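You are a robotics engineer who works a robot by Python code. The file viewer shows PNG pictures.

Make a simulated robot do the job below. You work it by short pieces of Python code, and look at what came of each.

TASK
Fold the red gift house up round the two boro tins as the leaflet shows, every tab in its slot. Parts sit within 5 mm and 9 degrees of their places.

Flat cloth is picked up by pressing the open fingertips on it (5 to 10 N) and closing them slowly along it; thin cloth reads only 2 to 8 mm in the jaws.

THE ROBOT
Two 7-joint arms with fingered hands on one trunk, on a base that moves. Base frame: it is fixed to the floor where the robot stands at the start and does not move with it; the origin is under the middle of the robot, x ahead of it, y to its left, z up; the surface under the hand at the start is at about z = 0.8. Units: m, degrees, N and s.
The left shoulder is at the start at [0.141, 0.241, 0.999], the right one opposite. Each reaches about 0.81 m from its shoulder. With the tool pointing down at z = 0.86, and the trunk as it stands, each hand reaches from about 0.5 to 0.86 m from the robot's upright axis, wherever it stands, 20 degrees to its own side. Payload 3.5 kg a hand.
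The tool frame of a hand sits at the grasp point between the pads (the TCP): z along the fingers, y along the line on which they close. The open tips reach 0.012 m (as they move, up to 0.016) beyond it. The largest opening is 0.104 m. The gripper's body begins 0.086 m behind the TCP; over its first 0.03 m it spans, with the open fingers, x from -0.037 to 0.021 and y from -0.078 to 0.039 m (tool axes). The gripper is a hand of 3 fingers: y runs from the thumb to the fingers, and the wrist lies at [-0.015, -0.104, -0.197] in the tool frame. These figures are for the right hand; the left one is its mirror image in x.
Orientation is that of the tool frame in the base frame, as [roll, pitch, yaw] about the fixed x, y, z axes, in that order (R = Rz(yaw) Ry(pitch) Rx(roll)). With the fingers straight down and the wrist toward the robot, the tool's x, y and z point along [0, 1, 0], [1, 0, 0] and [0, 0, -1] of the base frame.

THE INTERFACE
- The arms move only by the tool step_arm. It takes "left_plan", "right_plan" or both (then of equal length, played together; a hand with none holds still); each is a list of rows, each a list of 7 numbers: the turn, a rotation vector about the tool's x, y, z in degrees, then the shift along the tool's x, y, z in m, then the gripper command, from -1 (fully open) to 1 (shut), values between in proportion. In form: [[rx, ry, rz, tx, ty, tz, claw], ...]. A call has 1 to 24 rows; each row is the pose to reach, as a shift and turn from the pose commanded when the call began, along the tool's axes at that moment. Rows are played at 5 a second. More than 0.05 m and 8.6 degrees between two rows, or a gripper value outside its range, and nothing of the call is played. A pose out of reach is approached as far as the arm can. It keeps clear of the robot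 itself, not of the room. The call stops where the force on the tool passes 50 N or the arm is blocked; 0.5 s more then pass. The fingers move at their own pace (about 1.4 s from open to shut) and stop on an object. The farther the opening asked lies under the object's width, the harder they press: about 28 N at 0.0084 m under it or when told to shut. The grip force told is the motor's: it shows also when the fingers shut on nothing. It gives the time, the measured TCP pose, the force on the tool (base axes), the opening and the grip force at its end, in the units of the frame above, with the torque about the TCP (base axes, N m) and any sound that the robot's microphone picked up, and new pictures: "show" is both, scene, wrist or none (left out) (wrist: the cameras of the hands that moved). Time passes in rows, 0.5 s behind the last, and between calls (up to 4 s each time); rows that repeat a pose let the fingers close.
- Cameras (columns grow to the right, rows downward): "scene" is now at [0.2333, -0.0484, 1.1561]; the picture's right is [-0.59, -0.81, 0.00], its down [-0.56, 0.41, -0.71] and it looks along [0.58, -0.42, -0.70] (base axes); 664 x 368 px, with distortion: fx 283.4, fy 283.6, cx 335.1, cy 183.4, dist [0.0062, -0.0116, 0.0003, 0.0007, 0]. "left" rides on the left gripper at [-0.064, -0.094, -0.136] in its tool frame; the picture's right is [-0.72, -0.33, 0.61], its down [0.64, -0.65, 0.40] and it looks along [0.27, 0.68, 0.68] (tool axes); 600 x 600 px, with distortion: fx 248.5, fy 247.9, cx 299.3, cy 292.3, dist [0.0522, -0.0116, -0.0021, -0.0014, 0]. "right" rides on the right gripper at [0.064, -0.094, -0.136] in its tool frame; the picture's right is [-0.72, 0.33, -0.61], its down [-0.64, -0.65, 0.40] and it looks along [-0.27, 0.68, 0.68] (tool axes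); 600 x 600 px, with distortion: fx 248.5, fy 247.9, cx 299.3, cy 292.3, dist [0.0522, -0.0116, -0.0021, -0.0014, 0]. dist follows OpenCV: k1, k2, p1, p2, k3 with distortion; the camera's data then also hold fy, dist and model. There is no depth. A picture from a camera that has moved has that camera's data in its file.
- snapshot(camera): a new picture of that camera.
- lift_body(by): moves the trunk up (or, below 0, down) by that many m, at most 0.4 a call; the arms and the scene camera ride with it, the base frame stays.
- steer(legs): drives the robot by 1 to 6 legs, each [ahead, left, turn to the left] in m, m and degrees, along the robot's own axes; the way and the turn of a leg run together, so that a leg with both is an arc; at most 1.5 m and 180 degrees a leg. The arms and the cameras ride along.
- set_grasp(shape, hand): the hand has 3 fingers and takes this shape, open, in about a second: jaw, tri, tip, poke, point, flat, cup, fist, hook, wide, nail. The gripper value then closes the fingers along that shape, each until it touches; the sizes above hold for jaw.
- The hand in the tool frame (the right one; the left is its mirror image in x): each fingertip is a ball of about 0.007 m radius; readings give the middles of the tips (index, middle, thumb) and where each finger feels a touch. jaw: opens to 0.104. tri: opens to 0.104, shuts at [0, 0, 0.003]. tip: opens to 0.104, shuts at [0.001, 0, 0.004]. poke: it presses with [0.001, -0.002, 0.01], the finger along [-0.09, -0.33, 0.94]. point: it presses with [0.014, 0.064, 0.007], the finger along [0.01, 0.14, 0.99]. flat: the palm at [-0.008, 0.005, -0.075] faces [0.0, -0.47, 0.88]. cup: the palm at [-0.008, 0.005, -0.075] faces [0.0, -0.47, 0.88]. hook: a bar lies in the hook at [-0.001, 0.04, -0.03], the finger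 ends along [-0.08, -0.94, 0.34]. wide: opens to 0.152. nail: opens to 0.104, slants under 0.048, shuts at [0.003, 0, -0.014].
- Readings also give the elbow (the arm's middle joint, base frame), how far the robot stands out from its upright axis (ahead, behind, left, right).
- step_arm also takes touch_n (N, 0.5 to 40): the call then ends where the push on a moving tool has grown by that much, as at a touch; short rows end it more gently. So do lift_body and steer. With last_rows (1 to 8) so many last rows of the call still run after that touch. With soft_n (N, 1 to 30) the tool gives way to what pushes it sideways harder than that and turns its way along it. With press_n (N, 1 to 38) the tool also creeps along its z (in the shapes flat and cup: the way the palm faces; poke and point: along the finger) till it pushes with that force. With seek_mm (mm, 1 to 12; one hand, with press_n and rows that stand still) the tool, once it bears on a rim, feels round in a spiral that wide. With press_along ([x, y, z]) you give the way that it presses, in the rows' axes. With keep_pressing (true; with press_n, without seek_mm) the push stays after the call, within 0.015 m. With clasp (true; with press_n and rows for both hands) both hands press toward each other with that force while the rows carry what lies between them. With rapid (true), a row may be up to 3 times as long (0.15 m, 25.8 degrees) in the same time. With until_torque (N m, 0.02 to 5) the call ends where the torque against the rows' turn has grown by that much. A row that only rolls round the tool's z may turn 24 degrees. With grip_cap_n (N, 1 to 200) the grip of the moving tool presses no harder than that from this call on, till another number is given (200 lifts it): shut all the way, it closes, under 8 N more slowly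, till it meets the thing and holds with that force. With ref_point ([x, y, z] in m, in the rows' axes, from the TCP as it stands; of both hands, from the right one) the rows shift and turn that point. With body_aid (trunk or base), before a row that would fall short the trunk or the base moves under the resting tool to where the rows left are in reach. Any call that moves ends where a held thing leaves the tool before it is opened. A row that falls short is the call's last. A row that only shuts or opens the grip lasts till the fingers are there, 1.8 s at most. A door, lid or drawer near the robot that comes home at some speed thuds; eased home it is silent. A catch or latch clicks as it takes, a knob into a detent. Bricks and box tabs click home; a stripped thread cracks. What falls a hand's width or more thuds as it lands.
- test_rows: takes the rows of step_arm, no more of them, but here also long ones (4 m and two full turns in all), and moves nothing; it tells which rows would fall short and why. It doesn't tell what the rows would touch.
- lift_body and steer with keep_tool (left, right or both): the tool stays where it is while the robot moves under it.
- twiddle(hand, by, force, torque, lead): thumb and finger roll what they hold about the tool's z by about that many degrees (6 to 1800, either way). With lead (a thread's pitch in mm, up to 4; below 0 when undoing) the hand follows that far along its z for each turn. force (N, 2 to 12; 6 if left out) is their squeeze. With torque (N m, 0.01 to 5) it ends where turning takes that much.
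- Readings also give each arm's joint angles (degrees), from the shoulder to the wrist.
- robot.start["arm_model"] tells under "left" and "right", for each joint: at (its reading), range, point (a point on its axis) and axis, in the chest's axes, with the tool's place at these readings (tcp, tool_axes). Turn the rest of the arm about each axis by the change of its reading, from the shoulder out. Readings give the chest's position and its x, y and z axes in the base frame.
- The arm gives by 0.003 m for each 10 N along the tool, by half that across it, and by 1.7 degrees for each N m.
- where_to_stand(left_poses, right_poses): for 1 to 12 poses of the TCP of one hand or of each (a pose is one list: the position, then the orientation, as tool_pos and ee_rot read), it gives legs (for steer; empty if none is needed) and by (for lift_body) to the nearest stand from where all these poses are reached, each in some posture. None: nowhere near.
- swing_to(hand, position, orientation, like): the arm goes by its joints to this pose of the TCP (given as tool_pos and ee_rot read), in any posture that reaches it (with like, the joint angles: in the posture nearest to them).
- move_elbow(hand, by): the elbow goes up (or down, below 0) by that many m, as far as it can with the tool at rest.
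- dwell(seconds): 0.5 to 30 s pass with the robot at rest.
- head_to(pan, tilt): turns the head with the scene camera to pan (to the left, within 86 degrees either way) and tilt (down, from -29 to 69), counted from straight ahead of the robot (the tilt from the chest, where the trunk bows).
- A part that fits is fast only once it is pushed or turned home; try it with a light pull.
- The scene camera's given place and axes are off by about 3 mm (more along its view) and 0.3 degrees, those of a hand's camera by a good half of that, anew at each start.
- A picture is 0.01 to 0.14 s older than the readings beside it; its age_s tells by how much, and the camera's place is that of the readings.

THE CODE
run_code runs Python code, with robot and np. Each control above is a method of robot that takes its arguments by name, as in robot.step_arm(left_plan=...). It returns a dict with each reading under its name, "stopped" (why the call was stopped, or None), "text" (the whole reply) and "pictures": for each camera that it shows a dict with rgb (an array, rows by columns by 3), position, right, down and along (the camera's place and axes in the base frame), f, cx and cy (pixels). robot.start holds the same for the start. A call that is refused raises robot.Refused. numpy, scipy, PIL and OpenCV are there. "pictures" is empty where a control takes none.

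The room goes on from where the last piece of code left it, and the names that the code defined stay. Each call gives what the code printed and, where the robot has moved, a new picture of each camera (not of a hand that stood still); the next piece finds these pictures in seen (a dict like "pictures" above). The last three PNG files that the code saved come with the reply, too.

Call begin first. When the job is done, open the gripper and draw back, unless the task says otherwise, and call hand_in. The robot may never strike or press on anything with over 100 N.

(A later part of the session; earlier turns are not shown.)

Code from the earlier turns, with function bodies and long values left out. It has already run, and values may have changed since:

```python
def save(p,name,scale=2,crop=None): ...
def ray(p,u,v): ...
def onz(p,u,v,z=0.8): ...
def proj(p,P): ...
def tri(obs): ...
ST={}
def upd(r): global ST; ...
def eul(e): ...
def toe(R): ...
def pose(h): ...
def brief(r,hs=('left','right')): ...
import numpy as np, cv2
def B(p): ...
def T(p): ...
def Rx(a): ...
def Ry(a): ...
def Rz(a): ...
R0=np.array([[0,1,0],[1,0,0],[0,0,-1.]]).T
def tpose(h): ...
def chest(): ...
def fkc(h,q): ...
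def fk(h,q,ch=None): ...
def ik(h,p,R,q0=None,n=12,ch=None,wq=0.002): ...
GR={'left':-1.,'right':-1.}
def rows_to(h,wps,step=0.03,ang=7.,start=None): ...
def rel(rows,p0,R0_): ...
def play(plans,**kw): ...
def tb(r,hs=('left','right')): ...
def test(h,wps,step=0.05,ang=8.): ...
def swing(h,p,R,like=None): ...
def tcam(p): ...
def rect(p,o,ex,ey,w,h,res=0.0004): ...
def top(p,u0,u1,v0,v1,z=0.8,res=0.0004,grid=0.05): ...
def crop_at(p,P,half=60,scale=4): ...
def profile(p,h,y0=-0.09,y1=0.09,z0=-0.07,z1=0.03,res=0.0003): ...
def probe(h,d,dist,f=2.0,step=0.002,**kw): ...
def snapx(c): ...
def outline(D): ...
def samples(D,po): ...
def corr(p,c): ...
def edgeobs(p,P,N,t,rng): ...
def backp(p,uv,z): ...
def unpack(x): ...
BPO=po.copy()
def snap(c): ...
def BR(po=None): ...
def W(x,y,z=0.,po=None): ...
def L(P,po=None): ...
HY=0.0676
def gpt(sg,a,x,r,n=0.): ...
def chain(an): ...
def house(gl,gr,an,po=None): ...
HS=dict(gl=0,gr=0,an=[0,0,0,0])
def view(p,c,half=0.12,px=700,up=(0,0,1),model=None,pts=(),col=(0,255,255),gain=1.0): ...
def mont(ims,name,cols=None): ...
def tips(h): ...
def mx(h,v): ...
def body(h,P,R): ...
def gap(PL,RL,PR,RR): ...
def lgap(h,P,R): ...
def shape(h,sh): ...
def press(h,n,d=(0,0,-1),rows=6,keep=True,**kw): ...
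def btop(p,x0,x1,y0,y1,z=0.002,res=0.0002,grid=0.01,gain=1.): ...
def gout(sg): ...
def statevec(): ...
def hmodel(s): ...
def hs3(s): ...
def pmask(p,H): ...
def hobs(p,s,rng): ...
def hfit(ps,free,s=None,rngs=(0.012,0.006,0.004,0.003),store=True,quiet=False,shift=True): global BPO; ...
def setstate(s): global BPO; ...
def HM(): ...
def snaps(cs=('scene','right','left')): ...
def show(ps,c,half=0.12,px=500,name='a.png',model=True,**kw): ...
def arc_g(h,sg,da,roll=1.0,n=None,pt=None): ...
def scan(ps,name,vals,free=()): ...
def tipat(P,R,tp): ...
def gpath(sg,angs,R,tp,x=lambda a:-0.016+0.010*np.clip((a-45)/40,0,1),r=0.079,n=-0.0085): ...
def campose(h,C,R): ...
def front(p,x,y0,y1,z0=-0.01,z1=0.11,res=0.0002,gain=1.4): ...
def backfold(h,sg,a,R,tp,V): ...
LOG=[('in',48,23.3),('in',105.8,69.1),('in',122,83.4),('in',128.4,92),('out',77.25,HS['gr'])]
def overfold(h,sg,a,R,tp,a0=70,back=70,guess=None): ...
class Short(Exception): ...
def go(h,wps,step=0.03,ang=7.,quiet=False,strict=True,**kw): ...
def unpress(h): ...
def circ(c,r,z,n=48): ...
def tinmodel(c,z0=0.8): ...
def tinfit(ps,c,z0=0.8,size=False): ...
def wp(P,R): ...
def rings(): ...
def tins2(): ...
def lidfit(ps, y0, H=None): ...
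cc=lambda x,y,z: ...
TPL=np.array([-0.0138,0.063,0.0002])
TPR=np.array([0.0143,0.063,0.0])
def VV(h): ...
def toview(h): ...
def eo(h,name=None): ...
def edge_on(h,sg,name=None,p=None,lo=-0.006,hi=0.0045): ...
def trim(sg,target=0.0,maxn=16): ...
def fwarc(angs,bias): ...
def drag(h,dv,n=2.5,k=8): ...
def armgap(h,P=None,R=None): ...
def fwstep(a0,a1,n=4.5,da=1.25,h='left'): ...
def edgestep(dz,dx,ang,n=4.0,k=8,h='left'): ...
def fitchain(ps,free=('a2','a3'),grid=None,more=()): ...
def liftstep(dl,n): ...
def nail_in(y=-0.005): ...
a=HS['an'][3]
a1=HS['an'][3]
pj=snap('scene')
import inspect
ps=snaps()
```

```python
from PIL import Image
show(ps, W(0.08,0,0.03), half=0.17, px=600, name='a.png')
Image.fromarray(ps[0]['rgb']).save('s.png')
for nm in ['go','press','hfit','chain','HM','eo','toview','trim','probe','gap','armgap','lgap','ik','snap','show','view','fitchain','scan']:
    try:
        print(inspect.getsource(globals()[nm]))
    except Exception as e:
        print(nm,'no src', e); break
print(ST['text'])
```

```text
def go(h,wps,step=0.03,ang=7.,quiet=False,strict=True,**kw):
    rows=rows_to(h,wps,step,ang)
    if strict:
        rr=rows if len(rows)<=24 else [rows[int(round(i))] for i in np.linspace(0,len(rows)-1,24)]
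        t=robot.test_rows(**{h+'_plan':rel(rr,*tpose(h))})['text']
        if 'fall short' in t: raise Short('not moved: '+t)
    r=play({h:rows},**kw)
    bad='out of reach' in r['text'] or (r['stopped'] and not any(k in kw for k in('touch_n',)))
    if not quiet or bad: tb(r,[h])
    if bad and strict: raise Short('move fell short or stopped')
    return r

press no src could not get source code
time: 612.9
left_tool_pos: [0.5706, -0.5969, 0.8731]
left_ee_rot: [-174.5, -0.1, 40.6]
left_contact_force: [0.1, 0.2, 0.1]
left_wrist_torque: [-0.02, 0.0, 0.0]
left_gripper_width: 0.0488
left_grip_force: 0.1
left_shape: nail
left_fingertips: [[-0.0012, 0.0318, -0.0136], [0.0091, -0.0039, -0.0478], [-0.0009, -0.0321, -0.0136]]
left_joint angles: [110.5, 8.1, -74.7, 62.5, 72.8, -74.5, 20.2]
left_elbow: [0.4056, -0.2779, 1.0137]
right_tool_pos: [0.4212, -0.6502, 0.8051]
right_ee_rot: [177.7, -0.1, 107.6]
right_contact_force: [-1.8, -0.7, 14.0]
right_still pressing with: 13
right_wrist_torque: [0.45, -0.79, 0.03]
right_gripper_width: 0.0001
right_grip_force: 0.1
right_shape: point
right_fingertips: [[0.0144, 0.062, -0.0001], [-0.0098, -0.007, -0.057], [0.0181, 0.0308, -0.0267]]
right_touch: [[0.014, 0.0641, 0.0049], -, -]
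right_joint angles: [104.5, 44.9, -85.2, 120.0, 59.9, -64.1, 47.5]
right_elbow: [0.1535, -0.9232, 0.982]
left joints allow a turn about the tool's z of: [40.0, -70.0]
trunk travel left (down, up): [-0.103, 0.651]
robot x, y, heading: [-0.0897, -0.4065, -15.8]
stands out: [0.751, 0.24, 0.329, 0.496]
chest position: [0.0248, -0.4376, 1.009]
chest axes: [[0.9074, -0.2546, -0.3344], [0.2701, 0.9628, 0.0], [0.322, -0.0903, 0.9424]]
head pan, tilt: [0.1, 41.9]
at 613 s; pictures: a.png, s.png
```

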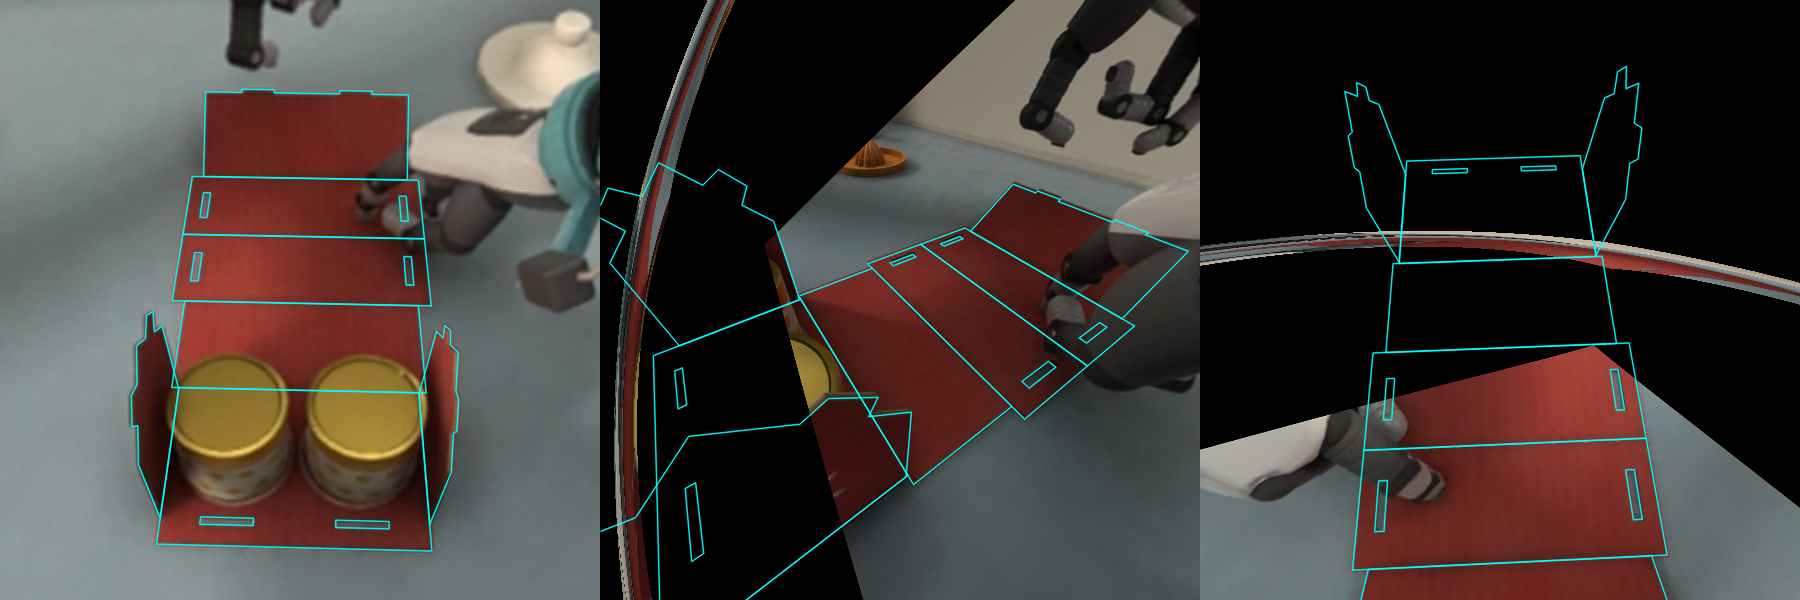

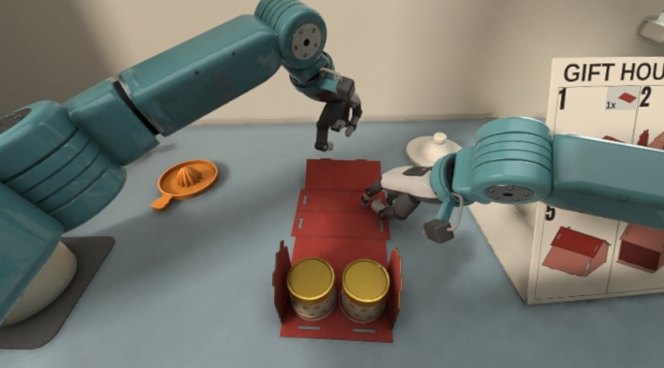

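```python
import types
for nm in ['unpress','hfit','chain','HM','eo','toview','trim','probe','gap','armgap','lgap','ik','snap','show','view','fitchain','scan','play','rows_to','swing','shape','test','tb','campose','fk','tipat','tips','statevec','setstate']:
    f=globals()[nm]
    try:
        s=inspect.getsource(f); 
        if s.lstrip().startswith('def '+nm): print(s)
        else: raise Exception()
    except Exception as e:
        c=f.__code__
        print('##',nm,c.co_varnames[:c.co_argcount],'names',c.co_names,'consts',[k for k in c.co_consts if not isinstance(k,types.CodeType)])
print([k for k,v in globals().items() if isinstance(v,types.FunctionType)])
am=robot.start['arm_model']['left']
print(am)
```

```text
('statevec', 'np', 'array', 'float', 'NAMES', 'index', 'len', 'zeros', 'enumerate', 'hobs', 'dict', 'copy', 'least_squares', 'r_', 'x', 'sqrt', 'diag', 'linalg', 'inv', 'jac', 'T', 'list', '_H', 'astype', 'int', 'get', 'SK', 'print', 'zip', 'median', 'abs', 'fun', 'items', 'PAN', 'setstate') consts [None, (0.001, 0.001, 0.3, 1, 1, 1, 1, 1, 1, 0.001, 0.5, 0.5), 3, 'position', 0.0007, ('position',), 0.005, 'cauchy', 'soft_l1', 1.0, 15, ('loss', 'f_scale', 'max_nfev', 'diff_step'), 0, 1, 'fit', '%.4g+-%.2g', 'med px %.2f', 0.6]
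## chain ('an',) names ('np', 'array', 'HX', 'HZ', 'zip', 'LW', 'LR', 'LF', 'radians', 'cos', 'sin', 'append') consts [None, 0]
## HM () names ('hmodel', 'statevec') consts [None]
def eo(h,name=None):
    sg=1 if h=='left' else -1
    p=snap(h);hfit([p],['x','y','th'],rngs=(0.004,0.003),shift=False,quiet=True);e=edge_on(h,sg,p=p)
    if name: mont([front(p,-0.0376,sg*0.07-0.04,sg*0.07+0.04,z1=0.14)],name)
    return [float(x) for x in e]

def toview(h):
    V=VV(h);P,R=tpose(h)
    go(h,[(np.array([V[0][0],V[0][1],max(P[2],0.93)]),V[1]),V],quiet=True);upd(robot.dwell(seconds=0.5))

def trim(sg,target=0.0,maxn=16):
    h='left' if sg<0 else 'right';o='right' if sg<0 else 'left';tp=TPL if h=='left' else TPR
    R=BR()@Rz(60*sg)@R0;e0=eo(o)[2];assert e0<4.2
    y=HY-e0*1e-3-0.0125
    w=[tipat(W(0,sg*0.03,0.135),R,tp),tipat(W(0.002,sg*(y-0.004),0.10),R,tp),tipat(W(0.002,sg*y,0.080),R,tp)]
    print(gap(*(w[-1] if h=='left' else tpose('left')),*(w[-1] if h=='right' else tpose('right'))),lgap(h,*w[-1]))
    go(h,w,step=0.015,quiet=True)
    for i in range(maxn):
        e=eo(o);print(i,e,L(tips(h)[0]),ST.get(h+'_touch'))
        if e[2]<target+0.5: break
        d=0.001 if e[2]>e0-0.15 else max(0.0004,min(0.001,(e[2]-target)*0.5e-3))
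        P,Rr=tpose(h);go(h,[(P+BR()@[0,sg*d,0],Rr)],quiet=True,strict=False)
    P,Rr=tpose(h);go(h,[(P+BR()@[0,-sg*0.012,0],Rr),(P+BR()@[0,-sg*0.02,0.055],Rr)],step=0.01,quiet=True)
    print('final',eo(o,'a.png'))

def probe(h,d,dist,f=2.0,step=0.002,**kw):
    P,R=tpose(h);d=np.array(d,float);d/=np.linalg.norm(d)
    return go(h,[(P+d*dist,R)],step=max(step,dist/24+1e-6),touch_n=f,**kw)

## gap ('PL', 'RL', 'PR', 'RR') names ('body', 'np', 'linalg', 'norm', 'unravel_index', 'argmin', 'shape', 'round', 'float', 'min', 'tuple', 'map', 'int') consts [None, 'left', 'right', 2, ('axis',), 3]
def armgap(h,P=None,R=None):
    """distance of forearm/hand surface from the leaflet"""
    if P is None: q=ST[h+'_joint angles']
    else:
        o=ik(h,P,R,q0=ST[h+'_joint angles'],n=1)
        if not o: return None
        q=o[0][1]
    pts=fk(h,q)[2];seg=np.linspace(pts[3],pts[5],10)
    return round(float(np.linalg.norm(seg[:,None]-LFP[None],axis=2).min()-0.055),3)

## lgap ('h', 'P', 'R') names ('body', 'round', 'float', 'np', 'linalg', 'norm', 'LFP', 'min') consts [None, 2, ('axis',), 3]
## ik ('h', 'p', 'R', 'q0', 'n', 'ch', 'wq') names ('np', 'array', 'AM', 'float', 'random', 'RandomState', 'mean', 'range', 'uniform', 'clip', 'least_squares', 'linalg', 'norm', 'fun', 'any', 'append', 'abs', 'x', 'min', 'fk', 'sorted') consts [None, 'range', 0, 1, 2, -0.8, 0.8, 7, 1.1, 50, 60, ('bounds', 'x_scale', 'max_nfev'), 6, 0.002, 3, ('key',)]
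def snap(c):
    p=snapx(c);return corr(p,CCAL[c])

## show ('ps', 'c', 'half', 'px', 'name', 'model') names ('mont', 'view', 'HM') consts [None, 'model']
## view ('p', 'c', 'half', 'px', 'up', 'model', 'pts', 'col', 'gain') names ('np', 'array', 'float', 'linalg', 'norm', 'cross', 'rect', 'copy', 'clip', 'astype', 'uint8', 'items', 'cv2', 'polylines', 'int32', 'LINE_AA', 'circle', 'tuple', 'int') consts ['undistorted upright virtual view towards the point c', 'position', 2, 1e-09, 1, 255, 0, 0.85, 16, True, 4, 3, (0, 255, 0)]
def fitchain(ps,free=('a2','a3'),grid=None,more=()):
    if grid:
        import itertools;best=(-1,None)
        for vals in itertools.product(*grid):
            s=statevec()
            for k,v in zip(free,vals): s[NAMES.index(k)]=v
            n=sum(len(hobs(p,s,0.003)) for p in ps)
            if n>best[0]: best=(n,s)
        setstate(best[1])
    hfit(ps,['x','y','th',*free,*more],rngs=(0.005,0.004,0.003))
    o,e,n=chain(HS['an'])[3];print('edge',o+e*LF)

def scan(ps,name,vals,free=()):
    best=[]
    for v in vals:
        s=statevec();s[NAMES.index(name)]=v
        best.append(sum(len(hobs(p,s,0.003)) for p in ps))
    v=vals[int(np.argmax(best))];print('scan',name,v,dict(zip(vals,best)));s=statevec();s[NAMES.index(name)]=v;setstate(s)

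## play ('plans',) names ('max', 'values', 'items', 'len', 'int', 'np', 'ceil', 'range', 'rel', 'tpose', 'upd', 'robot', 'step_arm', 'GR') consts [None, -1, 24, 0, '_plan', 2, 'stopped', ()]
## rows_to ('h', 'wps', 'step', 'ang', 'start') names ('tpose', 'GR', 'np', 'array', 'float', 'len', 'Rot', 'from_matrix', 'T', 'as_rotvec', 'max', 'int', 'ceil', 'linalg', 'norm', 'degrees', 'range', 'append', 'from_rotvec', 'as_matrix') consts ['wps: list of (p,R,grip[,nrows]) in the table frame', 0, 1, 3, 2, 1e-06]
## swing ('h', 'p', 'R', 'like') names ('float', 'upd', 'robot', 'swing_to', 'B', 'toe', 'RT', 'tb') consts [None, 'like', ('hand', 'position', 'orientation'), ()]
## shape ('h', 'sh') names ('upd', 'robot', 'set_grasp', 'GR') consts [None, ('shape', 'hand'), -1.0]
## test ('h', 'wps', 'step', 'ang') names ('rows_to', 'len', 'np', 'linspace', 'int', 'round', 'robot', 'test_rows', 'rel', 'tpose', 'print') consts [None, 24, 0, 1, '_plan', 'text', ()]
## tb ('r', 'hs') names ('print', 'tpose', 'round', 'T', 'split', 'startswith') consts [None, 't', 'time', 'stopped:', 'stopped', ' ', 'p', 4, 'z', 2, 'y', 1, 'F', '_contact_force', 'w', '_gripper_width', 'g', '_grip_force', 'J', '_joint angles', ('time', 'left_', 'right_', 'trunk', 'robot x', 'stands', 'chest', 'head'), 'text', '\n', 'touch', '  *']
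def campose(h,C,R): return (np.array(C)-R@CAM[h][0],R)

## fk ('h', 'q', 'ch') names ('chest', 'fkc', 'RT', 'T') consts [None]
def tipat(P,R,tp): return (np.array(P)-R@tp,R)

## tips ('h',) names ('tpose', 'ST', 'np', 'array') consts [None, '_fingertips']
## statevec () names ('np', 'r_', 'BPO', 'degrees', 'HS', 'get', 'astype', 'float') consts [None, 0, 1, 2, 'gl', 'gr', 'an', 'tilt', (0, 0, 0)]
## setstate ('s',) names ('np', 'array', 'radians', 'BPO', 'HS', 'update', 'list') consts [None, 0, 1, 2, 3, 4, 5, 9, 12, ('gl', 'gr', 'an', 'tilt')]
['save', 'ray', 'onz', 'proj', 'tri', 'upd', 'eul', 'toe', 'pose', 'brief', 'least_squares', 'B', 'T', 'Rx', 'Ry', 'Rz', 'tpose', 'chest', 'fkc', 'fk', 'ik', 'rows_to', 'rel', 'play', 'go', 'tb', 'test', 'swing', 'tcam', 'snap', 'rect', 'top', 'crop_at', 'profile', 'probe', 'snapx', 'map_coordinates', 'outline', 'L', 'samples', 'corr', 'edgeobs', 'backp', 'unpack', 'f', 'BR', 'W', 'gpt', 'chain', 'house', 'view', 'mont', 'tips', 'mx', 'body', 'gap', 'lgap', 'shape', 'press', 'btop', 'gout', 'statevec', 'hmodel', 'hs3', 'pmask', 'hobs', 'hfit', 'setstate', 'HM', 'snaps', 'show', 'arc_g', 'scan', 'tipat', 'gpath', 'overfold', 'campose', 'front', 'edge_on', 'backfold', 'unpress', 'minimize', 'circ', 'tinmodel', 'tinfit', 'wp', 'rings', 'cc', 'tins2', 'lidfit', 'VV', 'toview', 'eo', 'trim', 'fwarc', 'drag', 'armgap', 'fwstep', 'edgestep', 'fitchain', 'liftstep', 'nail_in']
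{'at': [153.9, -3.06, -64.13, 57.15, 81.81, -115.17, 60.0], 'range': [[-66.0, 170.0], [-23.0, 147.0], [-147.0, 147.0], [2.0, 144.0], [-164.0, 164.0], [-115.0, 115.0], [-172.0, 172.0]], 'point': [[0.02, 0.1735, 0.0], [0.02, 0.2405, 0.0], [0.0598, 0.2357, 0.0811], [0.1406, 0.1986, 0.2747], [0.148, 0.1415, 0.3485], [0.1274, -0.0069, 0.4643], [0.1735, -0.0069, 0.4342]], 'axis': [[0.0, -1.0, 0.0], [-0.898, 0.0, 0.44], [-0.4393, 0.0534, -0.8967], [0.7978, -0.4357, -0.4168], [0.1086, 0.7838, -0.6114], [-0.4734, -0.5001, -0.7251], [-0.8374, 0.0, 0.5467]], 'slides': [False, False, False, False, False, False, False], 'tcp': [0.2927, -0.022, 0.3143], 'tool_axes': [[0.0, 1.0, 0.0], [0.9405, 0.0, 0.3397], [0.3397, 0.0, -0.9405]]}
at 613 s; pictures: none, as the robot has not moved
```

```python
unpress('right')
P,R=tpose('right'); print(P)
print(lgap('right',P+[0,0,0.06],R),lgap('right',P+[-0.03,0,0.14],R),armgap('right',P+[-0.03,0,0.14],R))
go('right',[(P+[0,0,0.012],R)],step=0.004)
P,R=tpose('left')
go('left',[(P+[0,0,0.05],R),(P+[-0.02,0.08,0.10],R)])
P,R=tpose('right')
go('right',[(P+[0,0,0.04],R),(P+[-0.01,0,0.13],R)])
print(ST['robot x, y, heading'],T(np.r_[ST['robot x, y, heading'][:2],0]))
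print(lgap('right',*tpose('right')),armgap('right'))
```

```text
t 614.3 stopped: None
  right p [ 0.5742 -0.5218  0.8067] z [ 0.01  0.01 -1.  ] y [0.84 0.54 0.01] F [1.1 1.1 3.4] w 0.0958 g 0.1 J [105.4, 44.2, -85.0, 119.1, 62.0, -65.7, 46.6]
  * right_touch: [[0.0152, 0.064, 0.0065], -, -]
  * right joints allow a turn about the tool's z of: [110.0, -170.0]
t 615.3 stopped: None
  right p [ 0.5735 -0.5212  0.8261] z [ 0.  0. -1.] y [0.84 0.54 0.  ] F [-0.8 -0.1  0.3] w 0.0 g 0.0 J [107.4, 43.7, -83.5, 118.6, 65.3, -67.9, 45.6]
  * right joints allow a turn about the tool's z of: [110.0, -170.0]
[ 0.5735 -0.5212  0.8261]
0.059 0.105 0.108
t 616.4 stopped: None
  right p [ 0.5733 -0.5213  0.8383] z [ 0.  0. -1.] y [0.84 0.54 0.  ] F [-0.5  0.2 -0.8] w 0.0 g 0.1 J [108.6, 43.7, -82.5, 118.6, 67.0, -69.0, 45.3]
  * right joints allow a turn about the tool's z of: [110.0, -170.0]
t 618.8 stopped: None
  left p [ 0.6834 -0.3495  0.9762] z [-0.08  0.06 -1.  ] y [ 0.82 -0.56 -0.1 ] F [-0.  -0.3 -0.6] w 0.0488 g 0.0 J [118.8, 19.4, -68.4, 70.3, 80.4, -86.1, 17.0]
  * left joints allow a turn about the tool's z of: [50.0, -100.0]
t 620.5 stopped: None
  right p [ 0.5653 -0.5233  0.9689] z [ 0.  0. -1.] y [0.84 0.54 0.  ] F [ 0.2  0.3 -0.9] w 0.0 g 0.0 J [122.1, 40.3, -73.0, 111.6, 84.5, -81.1, 40.5]
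  * right joints allow a turn about the tool's z of: [160.0, -120.0]
[-0.0897, -0.4065, -15.8] [ 0.0178 -0.4159  0.    ]
0.093 0.095
at 621 s; pictures: scene, right, left
```

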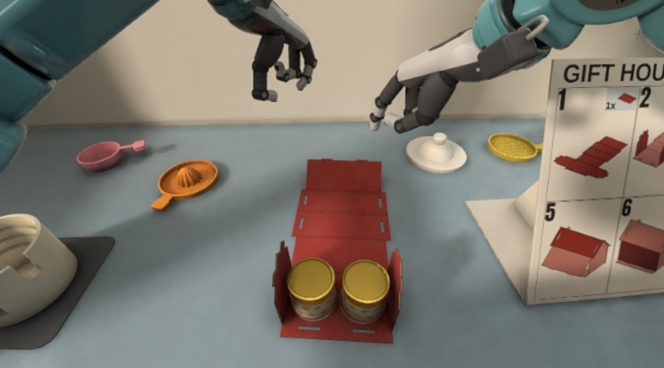

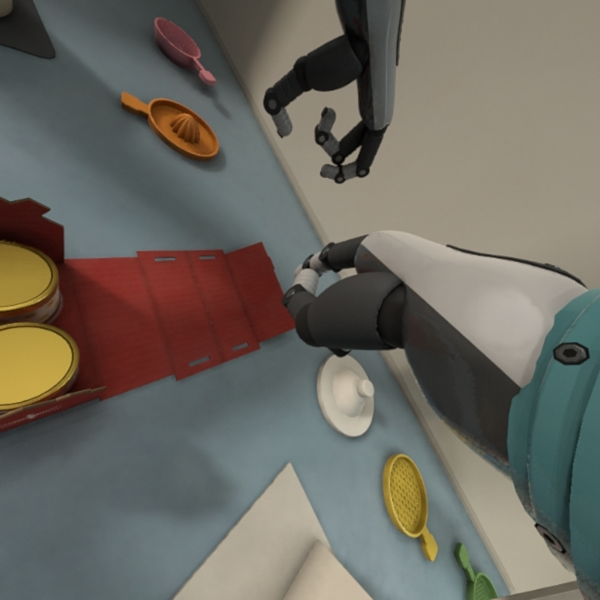

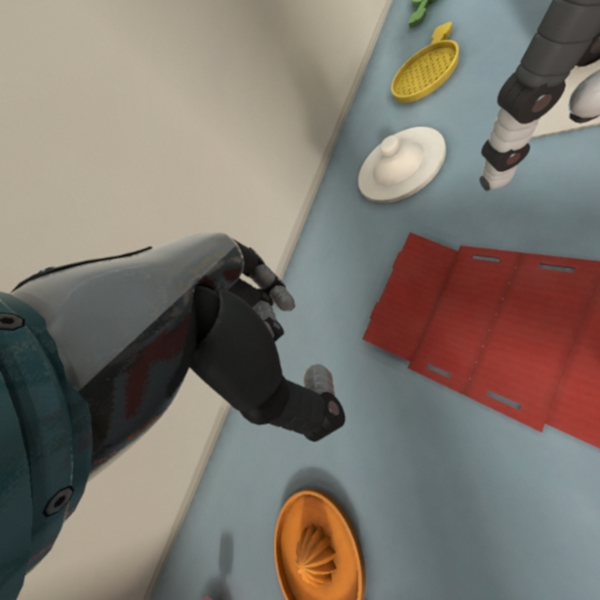

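```python
ps=snaps();hfit(ps,['x','y','th','a3'],rngs=(0.006,0.004,0.003))
print(chest())
print(body('left',np.zeros(3),np.eye(3)))
print(GR, VV('left'),VV('right'))
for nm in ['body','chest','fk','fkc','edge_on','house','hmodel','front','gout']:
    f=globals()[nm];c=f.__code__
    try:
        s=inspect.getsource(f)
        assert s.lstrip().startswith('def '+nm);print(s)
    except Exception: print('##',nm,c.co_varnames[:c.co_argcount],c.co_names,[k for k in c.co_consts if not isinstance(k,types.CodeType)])
print({k:np.round(np.array(v),4).tolist() for k,v in HM().items() if k in('gl','gr')}, list(HM().keys()))
```

```text
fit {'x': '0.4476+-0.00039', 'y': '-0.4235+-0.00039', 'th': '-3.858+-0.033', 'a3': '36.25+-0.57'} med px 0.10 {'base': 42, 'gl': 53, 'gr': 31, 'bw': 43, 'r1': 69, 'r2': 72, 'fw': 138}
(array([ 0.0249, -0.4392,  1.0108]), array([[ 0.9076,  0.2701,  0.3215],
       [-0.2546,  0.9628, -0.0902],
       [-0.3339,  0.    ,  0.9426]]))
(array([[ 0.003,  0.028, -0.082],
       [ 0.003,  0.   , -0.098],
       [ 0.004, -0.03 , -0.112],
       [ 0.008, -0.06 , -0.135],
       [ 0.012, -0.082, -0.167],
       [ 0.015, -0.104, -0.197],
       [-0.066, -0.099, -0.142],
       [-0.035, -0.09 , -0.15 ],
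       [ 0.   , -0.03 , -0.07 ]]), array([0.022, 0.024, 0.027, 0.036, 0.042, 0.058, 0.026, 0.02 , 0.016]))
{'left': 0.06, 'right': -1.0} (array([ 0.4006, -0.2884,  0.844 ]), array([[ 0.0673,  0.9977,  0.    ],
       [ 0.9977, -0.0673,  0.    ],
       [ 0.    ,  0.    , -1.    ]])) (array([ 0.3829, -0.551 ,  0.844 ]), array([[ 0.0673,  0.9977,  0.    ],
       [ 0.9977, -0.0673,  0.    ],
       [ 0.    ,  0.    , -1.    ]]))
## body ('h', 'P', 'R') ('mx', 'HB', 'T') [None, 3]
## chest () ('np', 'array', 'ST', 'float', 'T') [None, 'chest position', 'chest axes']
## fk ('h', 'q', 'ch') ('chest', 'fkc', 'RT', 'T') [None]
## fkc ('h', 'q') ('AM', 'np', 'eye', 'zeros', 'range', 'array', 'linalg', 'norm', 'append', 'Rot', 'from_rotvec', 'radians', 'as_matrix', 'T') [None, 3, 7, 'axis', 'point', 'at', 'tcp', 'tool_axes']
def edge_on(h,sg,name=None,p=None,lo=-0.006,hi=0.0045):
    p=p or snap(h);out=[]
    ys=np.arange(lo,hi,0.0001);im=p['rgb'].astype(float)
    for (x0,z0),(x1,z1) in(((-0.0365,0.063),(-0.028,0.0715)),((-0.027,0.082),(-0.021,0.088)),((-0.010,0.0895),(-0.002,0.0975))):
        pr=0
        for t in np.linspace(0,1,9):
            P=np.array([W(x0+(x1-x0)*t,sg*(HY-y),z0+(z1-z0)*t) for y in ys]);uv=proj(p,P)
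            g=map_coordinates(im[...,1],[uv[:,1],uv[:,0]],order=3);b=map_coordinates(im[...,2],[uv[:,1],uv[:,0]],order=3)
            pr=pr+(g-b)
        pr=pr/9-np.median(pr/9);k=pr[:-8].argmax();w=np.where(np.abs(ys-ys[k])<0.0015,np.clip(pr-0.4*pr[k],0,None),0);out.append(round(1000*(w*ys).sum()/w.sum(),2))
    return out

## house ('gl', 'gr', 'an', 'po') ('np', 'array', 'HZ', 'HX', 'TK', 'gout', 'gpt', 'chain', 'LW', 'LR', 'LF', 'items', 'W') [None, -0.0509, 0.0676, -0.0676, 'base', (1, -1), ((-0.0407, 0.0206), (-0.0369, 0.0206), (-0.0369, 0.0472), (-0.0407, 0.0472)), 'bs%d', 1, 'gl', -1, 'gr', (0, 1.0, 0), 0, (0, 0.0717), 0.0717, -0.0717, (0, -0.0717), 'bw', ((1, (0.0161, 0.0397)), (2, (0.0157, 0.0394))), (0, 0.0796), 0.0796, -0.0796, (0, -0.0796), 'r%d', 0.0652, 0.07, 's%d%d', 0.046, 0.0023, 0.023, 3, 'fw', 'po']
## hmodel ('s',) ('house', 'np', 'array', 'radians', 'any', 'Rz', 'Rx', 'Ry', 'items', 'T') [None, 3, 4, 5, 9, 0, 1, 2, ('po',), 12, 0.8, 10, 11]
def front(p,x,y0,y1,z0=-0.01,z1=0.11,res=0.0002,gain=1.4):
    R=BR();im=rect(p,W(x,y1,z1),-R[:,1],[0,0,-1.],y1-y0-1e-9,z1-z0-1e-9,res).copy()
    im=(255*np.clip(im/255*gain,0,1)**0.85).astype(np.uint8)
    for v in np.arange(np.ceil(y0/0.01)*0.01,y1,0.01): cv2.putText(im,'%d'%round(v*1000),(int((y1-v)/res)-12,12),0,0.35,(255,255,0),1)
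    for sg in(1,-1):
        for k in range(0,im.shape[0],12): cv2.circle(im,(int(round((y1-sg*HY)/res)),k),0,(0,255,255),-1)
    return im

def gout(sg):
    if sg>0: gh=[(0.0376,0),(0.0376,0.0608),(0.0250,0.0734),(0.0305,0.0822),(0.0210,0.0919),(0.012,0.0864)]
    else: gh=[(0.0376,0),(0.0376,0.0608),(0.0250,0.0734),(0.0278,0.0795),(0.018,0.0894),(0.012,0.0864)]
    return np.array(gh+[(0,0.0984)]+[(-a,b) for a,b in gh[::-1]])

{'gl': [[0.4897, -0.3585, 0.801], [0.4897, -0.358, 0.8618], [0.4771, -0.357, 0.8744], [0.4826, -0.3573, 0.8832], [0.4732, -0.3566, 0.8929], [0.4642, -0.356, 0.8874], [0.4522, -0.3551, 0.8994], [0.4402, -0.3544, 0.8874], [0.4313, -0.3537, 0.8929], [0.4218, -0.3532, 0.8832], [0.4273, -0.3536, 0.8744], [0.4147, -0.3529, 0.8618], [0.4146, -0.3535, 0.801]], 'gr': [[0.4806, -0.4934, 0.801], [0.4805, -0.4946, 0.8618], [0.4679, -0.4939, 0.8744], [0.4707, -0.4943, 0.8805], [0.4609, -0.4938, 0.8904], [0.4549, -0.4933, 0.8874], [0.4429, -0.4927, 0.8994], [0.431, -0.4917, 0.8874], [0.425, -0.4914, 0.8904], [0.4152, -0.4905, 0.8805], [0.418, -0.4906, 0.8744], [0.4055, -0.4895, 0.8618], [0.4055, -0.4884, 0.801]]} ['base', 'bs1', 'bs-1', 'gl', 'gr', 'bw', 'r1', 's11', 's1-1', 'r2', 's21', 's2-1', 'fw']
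at 621 s; pictures: none, as the robot has not moved
```

```python
FS=np.array([[0.014,0.063,0,.007],[0.014,0.061,-0.007,.0075],[0.014,0.058,-0.014,.008],[0.014,0.051,-0.025,.008],[0.014,0.044,-0.035,.009],[0.014,0.039,-0.049,.009],[0.014,0.035,-0.063,.010],[0.014,0.03,-0.077,.011],
 [0.018,0.031,-0.027,.007],[0.014,0.011,-0.027,.010],[0.008,-0.008,-0.045,.012],[-0.01,0.026,-0.031,.009],[-0.01,0.003,-0.036,.009],[-0.01,0.029,-0.055,.01]])
def hsph(h,P,R):
    f=FS.copy()
    if h=='left': f[:,0]*=-1
    b,r=body(h,P,R)
    return np.r_[P+f[:,:3]@R.T,b],np.r_[f[:,3],r]
def RL(yaw,pitch,roll): return BR()@Rz(yaw)@Ry(-pitch)@Rx(roll)@R0
def chestat(du,dv=0,dz=0):
    c,A=chest();return (c+B([du,dv,0])-B([0,0,0])+[0,0,dz],A)
qL=ST['left_joint angles']
ch=chestat(-0.13)
for yaw,pitch,roll in [(-60,30,0),(-45,30,0),(-75,30,0),(-45,25,-20),(-30,15,-35),(-20,10,-45),(0,0,-50),(-60,30,-15),(-45,15,-35)]:
    R=RL(yaw,pitch,roll)
    P,_=tipat(W(0.253,0.062,0.0095),R,TPL)
    c,r=hsph('left',P,R);cl=np.array([L(x) for x in c])
    low=cl[:,2]-r
    out=[]
    for tp in[W(0.253,0.062,0.0095),W(0.12,0.055,0.15),W(0.14,0.06,0.05),W(0.01,0.055,0.10)]:
        o=ik('left',*tipat(tp,R,TPL),q0=qL,n=3,ch=ch)
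        out.append(np.round(o[0][1]).astype(int).tolist() if o else None)
    print((yaw,pitch,roll),'low',np.round(low[[8,9,11,12,17,19,20]]*1000),'PIP',np.round((cl[4]-cl[0])*1000),'thumb',np.round((cl[8]-cl[0])*1000),'wrist',np.round(c[19],3));print('    ',out)
```

```text
(-60, 30, 0) low [10. -3.  9.  2. 29. 39. 26.] PIP [-17.  29.  21.] thumb [-24.  34.   7.] wrist [ 0.623 -0.148  0.897]
     [None, [83, 34, -39, 86, 93, -61, -29], [75, 33, -42, 78, 97, -53, -44], [128, 60, -115, 117, -49, 13, 140]]
(-45, 30, 0) low [10. -3.  9.  2. 29. 39. 26.] PIP [-24.  24.  21.] thumb [-32.  26.   7.] wrist [ 0.566 -0.176  0.897]
     [[99, 26, -92, 52, -37, 24, 117], [85, 43, -50, 103, 73, -48, 4], [75, 42, -53, 97, 72, -37, -7], [72, 58, -51, 131, 57, -43, 23]]
(-75, 30, 0) low [10. -3.  9.  2. 29. 39. 26.] PIP [-9. 33. 21.] thumb [-15.  39.   7.] wrist [ 0.685 -0.134  0.897]
     [None, [108, 35, -79, 62, -39, 59, 115], [96, 29, -75, 50, -40, 61, 103], [99, 55, -79, 100, -45, 42, 124]]
(-45, 25, -20) low [13.  1.  4. -1. 30. 40. 52.] PIP [-14.  30.  22.] thumb [-25.  32.  11.] wrist [ 0.627 -0.147  0.898]
     [None, [84, 35, -40, 85, 95, -63, -11], [74, 31, -39, 77, 95, -58, -26], [66, 51, -38, 116, 91, -52, 1]]
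(-30, 15, -35) low [18.  8.  2.  0. 37. 48. 83.] PIP [-12.  30.  23.] thumb [-26.  29.  15.] wrist [ 0.615 -0.154  0.906]
     [None, [86, 37, -45, 89, 94, -62, 13], [77, 35, -46, 81, 95, -55, 0], [71, 53, -43, 119, 89, -52, 26]]
(-20, 10, -45) low [19. 10. -1. -1. 31. 40. 91.] PIP [-13.  31.  21.] thumb [-28.  27.  16.] wrist [ 0.6   -0.158  0.898]
     [[89, 8, -29, 22, 89, -63, -24], [84, 39, -44, 94, 91, -59, 30], [73, 36, -43, 86, 91, -53, 16], [69, 55, -43, 123, 84, -48, 43]]
(0, 0, -50) low [ 23.  17.   2.   6.  44.  56. 115.] PIP [-19.  27.  22.] thumb [-32.  18.  20.] wrist [ 0.549 -0.198  0.914]
     [[83, 23, -53, 62, 82, -44, 33], [92, 44, -57, 107, 73, -55, 74], [76, 41, -53, 102, 66, -48, 65], [76, 55, -51, 135, 59, -56, 90]]
(-60, 30, -15) low [10. -4.  3. -5. 20. 27. 33.] PIP [-9. 33. 20.] thumb [-18.  37.   7.] wrist [ 0.671 -0.132  0.885]
     [None, [111, 39, -88, 69, -31, 51, 127], [97, 33, -81, 57, -33, 54, 115], [109, 58, -95, 104, -34, 33, 129]]
(-45, 15, -35) low [18.  8.  2.  0. 37. 48. 83.] PIP [-4. 32. 23.] thumb [-18.  35.  15.] wrist [ 0.676 -0.139  0.906]
     [None, [92, 29, -44, 66, 107, -76, -11], [83, 24, -41, 56, 103, -75, -25], [72, 45, -38, 103, 104, -66, 1]]
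at 621 s; pictures: none, as the robot has not moved
```

```python
r=upd(robot.steer(legs=[[-0.128,0,0]]));tb(r,[])
print(ST['robot x, y, heading'],T(np.r_[ST['robot x, y, heading'][:2],0]))
shape('left','point')
for h in['left','right']: print(h,tpose(h)[0],ST[h+'_joint angles'])
ps=snaps();hfit(ps,['x','y','th'],rngs=(0.012,0.006,0.004,0.003))
show(ps, W(0.08,0,0.03), half=0.17, px=600, name='a.png')
```

```text
t 622.0 stopped: None
[-0.2074, -0.3747, -15.7] [-0.1041 -0.4154  0.    ]
left [ 0.5603 -0.3474  0.9753] [118.5, 19.4, -68.5, 70.2, 80.3, -85.9, 16.9]
right [ 0.4421 -0.5205  0.9688] [122.0, 40.3, -73.0, 111.7, 84.4, -81.1, 40.6]
fit {'x': '0.4477+-0.0004', 'y': '-0.4242+-0.00031', 'th': '-3.926+-0.03'} med px 0.15 {'base': 89, 'gl': 90, 'gr': 47, 'bw': 48, 'r1': 63, 'r2': 61, 'fw': 103}
at 624 s; pictures: scene, right, left, a.png
```

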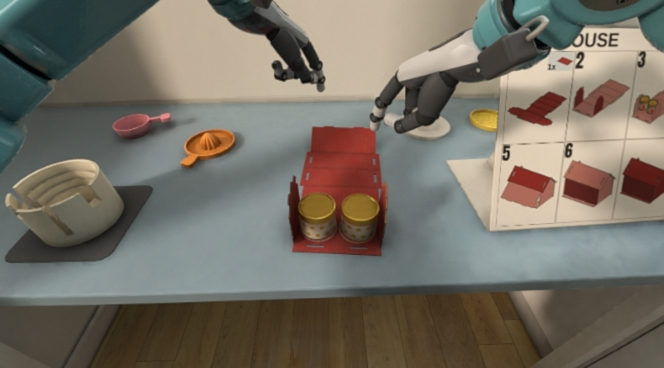

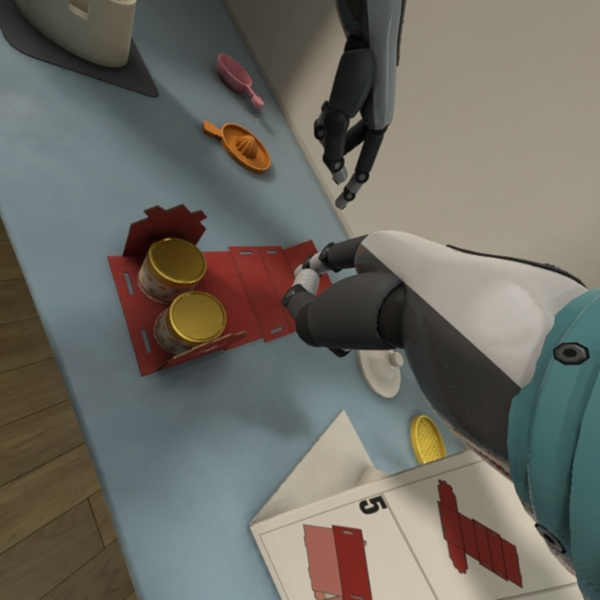

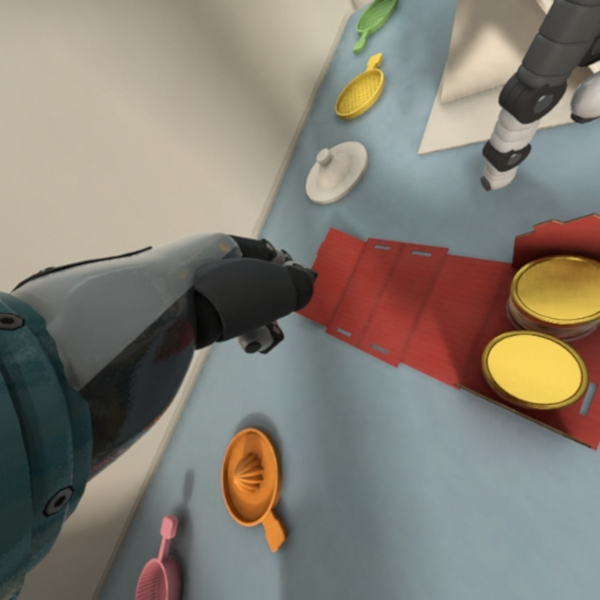

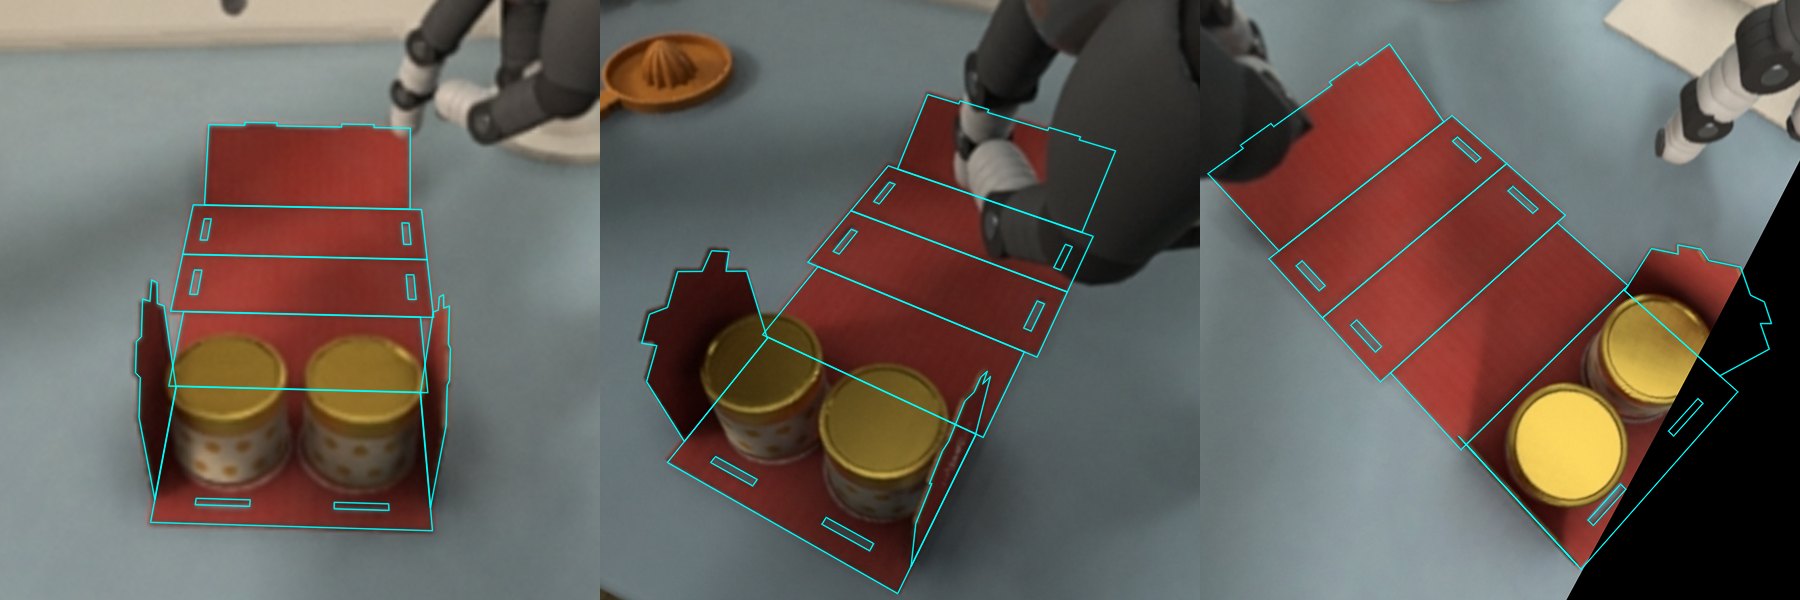

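```python
toview('left');toview('right')
print('L',eo('left','a.png'),'R',eo('right','b.png'))
print(BPO, ST['left_joint angles'],ST['right_joint angles'])
```

```text
L [-0.19, -0.37, -0.87] R [-1.12, -1.28, -1.75]
[ 0.4492 -0.4237 -0.0674] [109.5, 43.5, -81.9, 134.2, 58.6, -93.5, 84.8] [117.2, 41.7, -89.0, 137.3, 61.8, -95.1, 97.1]
at 630 s; pictures: scene, right, left, a.png, b.png
```

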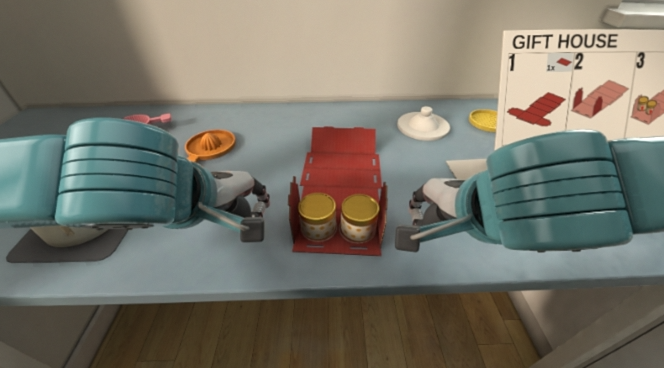

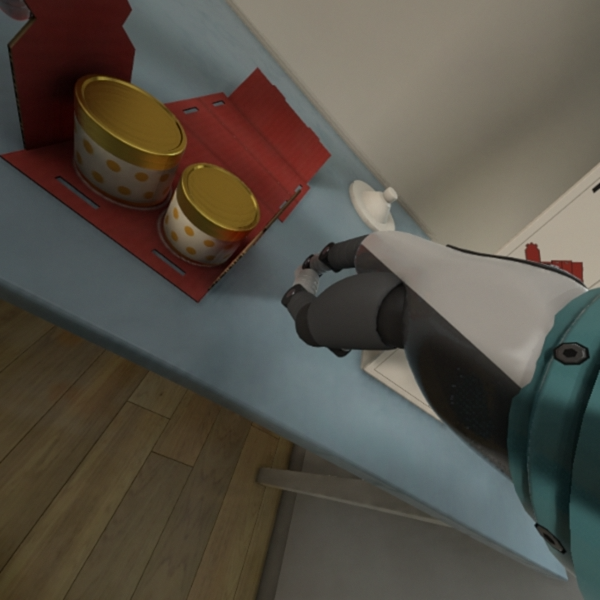

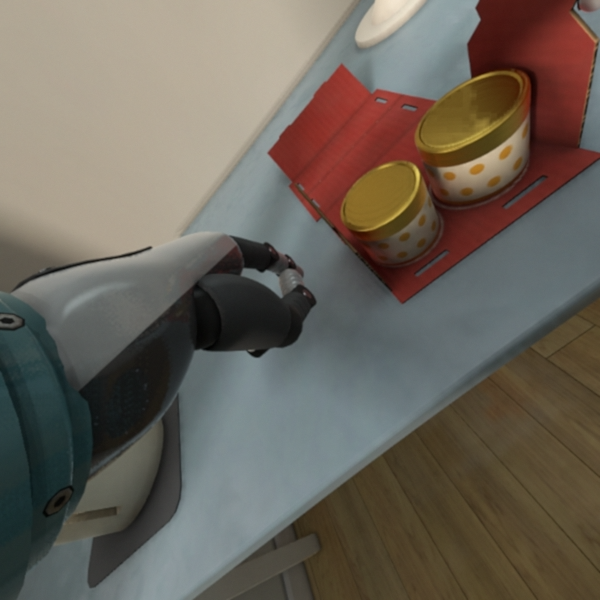

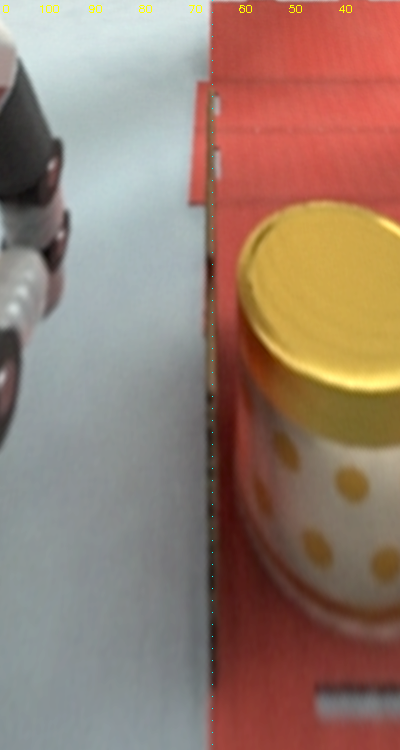

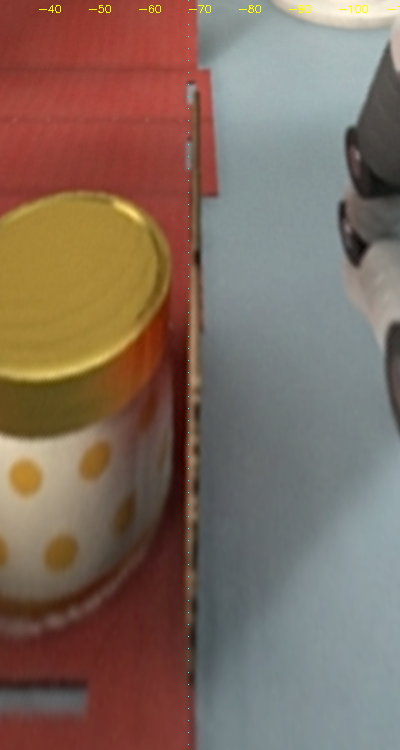

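```python
def nudge_in(h,target=0.8,maxn=14):
    sg=1 if h=='left' else -1;tp=TPL if h=='left' else TPR
    R=BR()@Rz(-15*sg)@R0
    e0=eo(h)[1];y=HY-e0*1e-3+0.001+0.007+0.004
    go(h,[tipat(W(0.008,sg*(y+0.012),0.066),R,tp),tipat(W(0.008,sg*y,0.066),R,tp)],step=0.015,quiet=True)
    for i in range(maxn):
        e=eo(h);print(i,e,np.round(L(tips(h)[0]),4),ST.get(h+'_touch'))
        if i==0: e1=e[1]
        if e[1]>target-0.25: break
        d=0.001 if e[1]<e1+0.2 else max(0.0004,min(0.001,(target-e[1])*0.6e-3))
        P,Rr=tpose(h);go(h,[(P+BR()@[0,-sg*d,0],Rr)],quiet=True,strict=False)
    eo(h,'b.png')
    P,Rr=tpose(h);go(h,[(P+BR()@[0,sg*0.015,0],Rr),VV(h)],step=0.015,quiet=True);upd(robot.dwell(seconds=0.5))
    print('final',eo(h,'a.png'))
nudge_in('right')
```

```text
0 [-0.93, 3.81, -1.26] [ 0.0107 -0.0829  0.0643] None
final [-0.55, -0.75, -1.1]
at 633 s; pictures: scene, right, b.png, a.png
```

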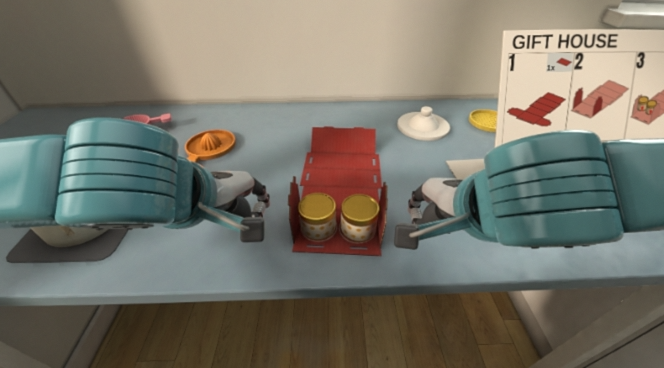

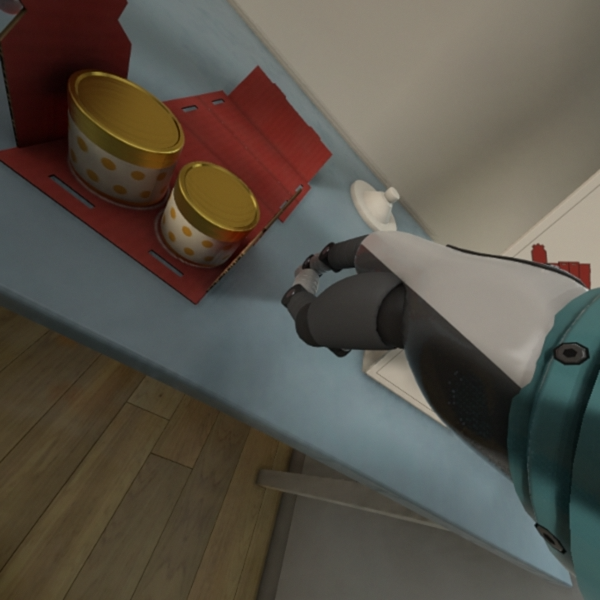

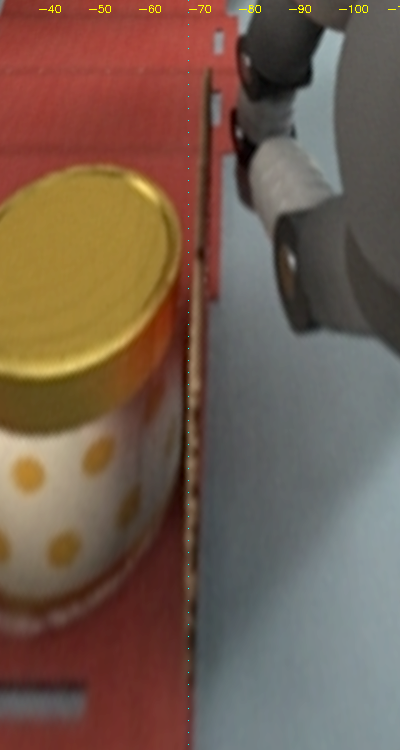

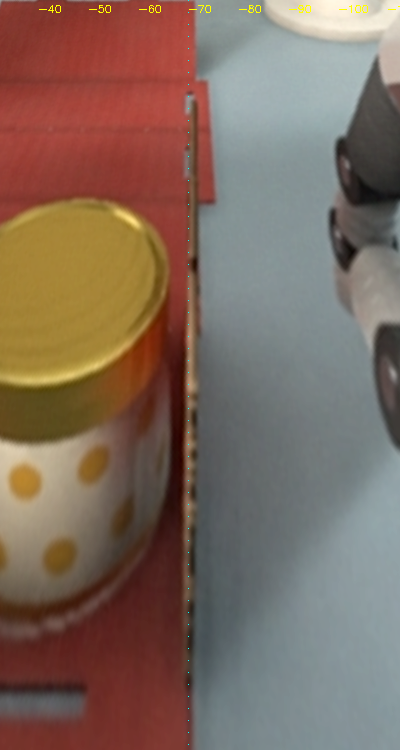

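```python
def nudge_in(h,dtar=1.6,maxn=14):
    sg=1 if h=='left' else -1;tp=TPL if h=='left' else TPR
    R=BR()@Rz(-13*sg)@R0
    e0=eo(h);print('start',e0);y=HY-e0[1]*1e-3+0.001+0.007+0.002
    go(h,[tipat(W(0.008,sg*(y+0.012),0.066),R,tp),tipat(W(0.008,sg*y,0.066),R,tp)],step=0.015,quiet=True);upd(robot.dwell(seconds=0.5))
    eo(h)
    for i in range(maxn):
        e=edge_on(h,sg,hi=0.0035);print(i,e,np.round(L(tips(h)[0]),4),ST.get(h+'_touch'))
        if i==0: e1=e[2]
        if e[2]-e1>dtar-0.25: break
        d=0.001 if e[2]<e1+0.3 else max(0.0004,min(0.001,(dtar-e[2]+e1)*0.6e-3))
        P,Rr=tpose(h);go(h,[(P+BR()@[0,-sg*d,0],Rr)],quiet=True,strict=False)
    eo(h,'b.png')
    P,Rr=tpose(h);go(h,[(P+BR()@[0,sg*0.015,0],Rr),VV(h)],step=0.015,quiet=True);upd(robot.dwell(seconds=0.5))
    print('final',eo(h,'a.png'),eo(h))
nudge_in('right',1.7,10)
```

```text
start [-0.55, -0.8, -1.17]
0 [np.float64(-1.18), np.float64(-1.12), np.float64(-1.87)] [ 0.0051 -0.0779  0.0646] None
1 [np.float64(-0.08), np.float64(-0.09), np.float64(-0.77)] [ 0.0051 -0.0778  0.067 ] None
2 [np.float64(0.03), np.float64(-0.17), np.float64(-0.53)] [ 0.0044 -0.0754  0.0652] None
3 [np.float64(-0.6), np.float64(-0.66), np.float64(-1.22)] [ 0.0041 -0.0756  0.0671] None
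4 [np.float64(-0.7), np.float64(-0.6), np.float64(-1.06)] [ 0.0041 -0.0756  0.0671] None
5 [np.float64(1.83), np.float64(1.94), np.float64(1.56)] [ 0.0045 -0.0747  0.0653] None
final [0.55, 0.74, 0.83] [0.56, 0.74, 0.8]
at 639 s; pictures: scene, b.png, a.png
```

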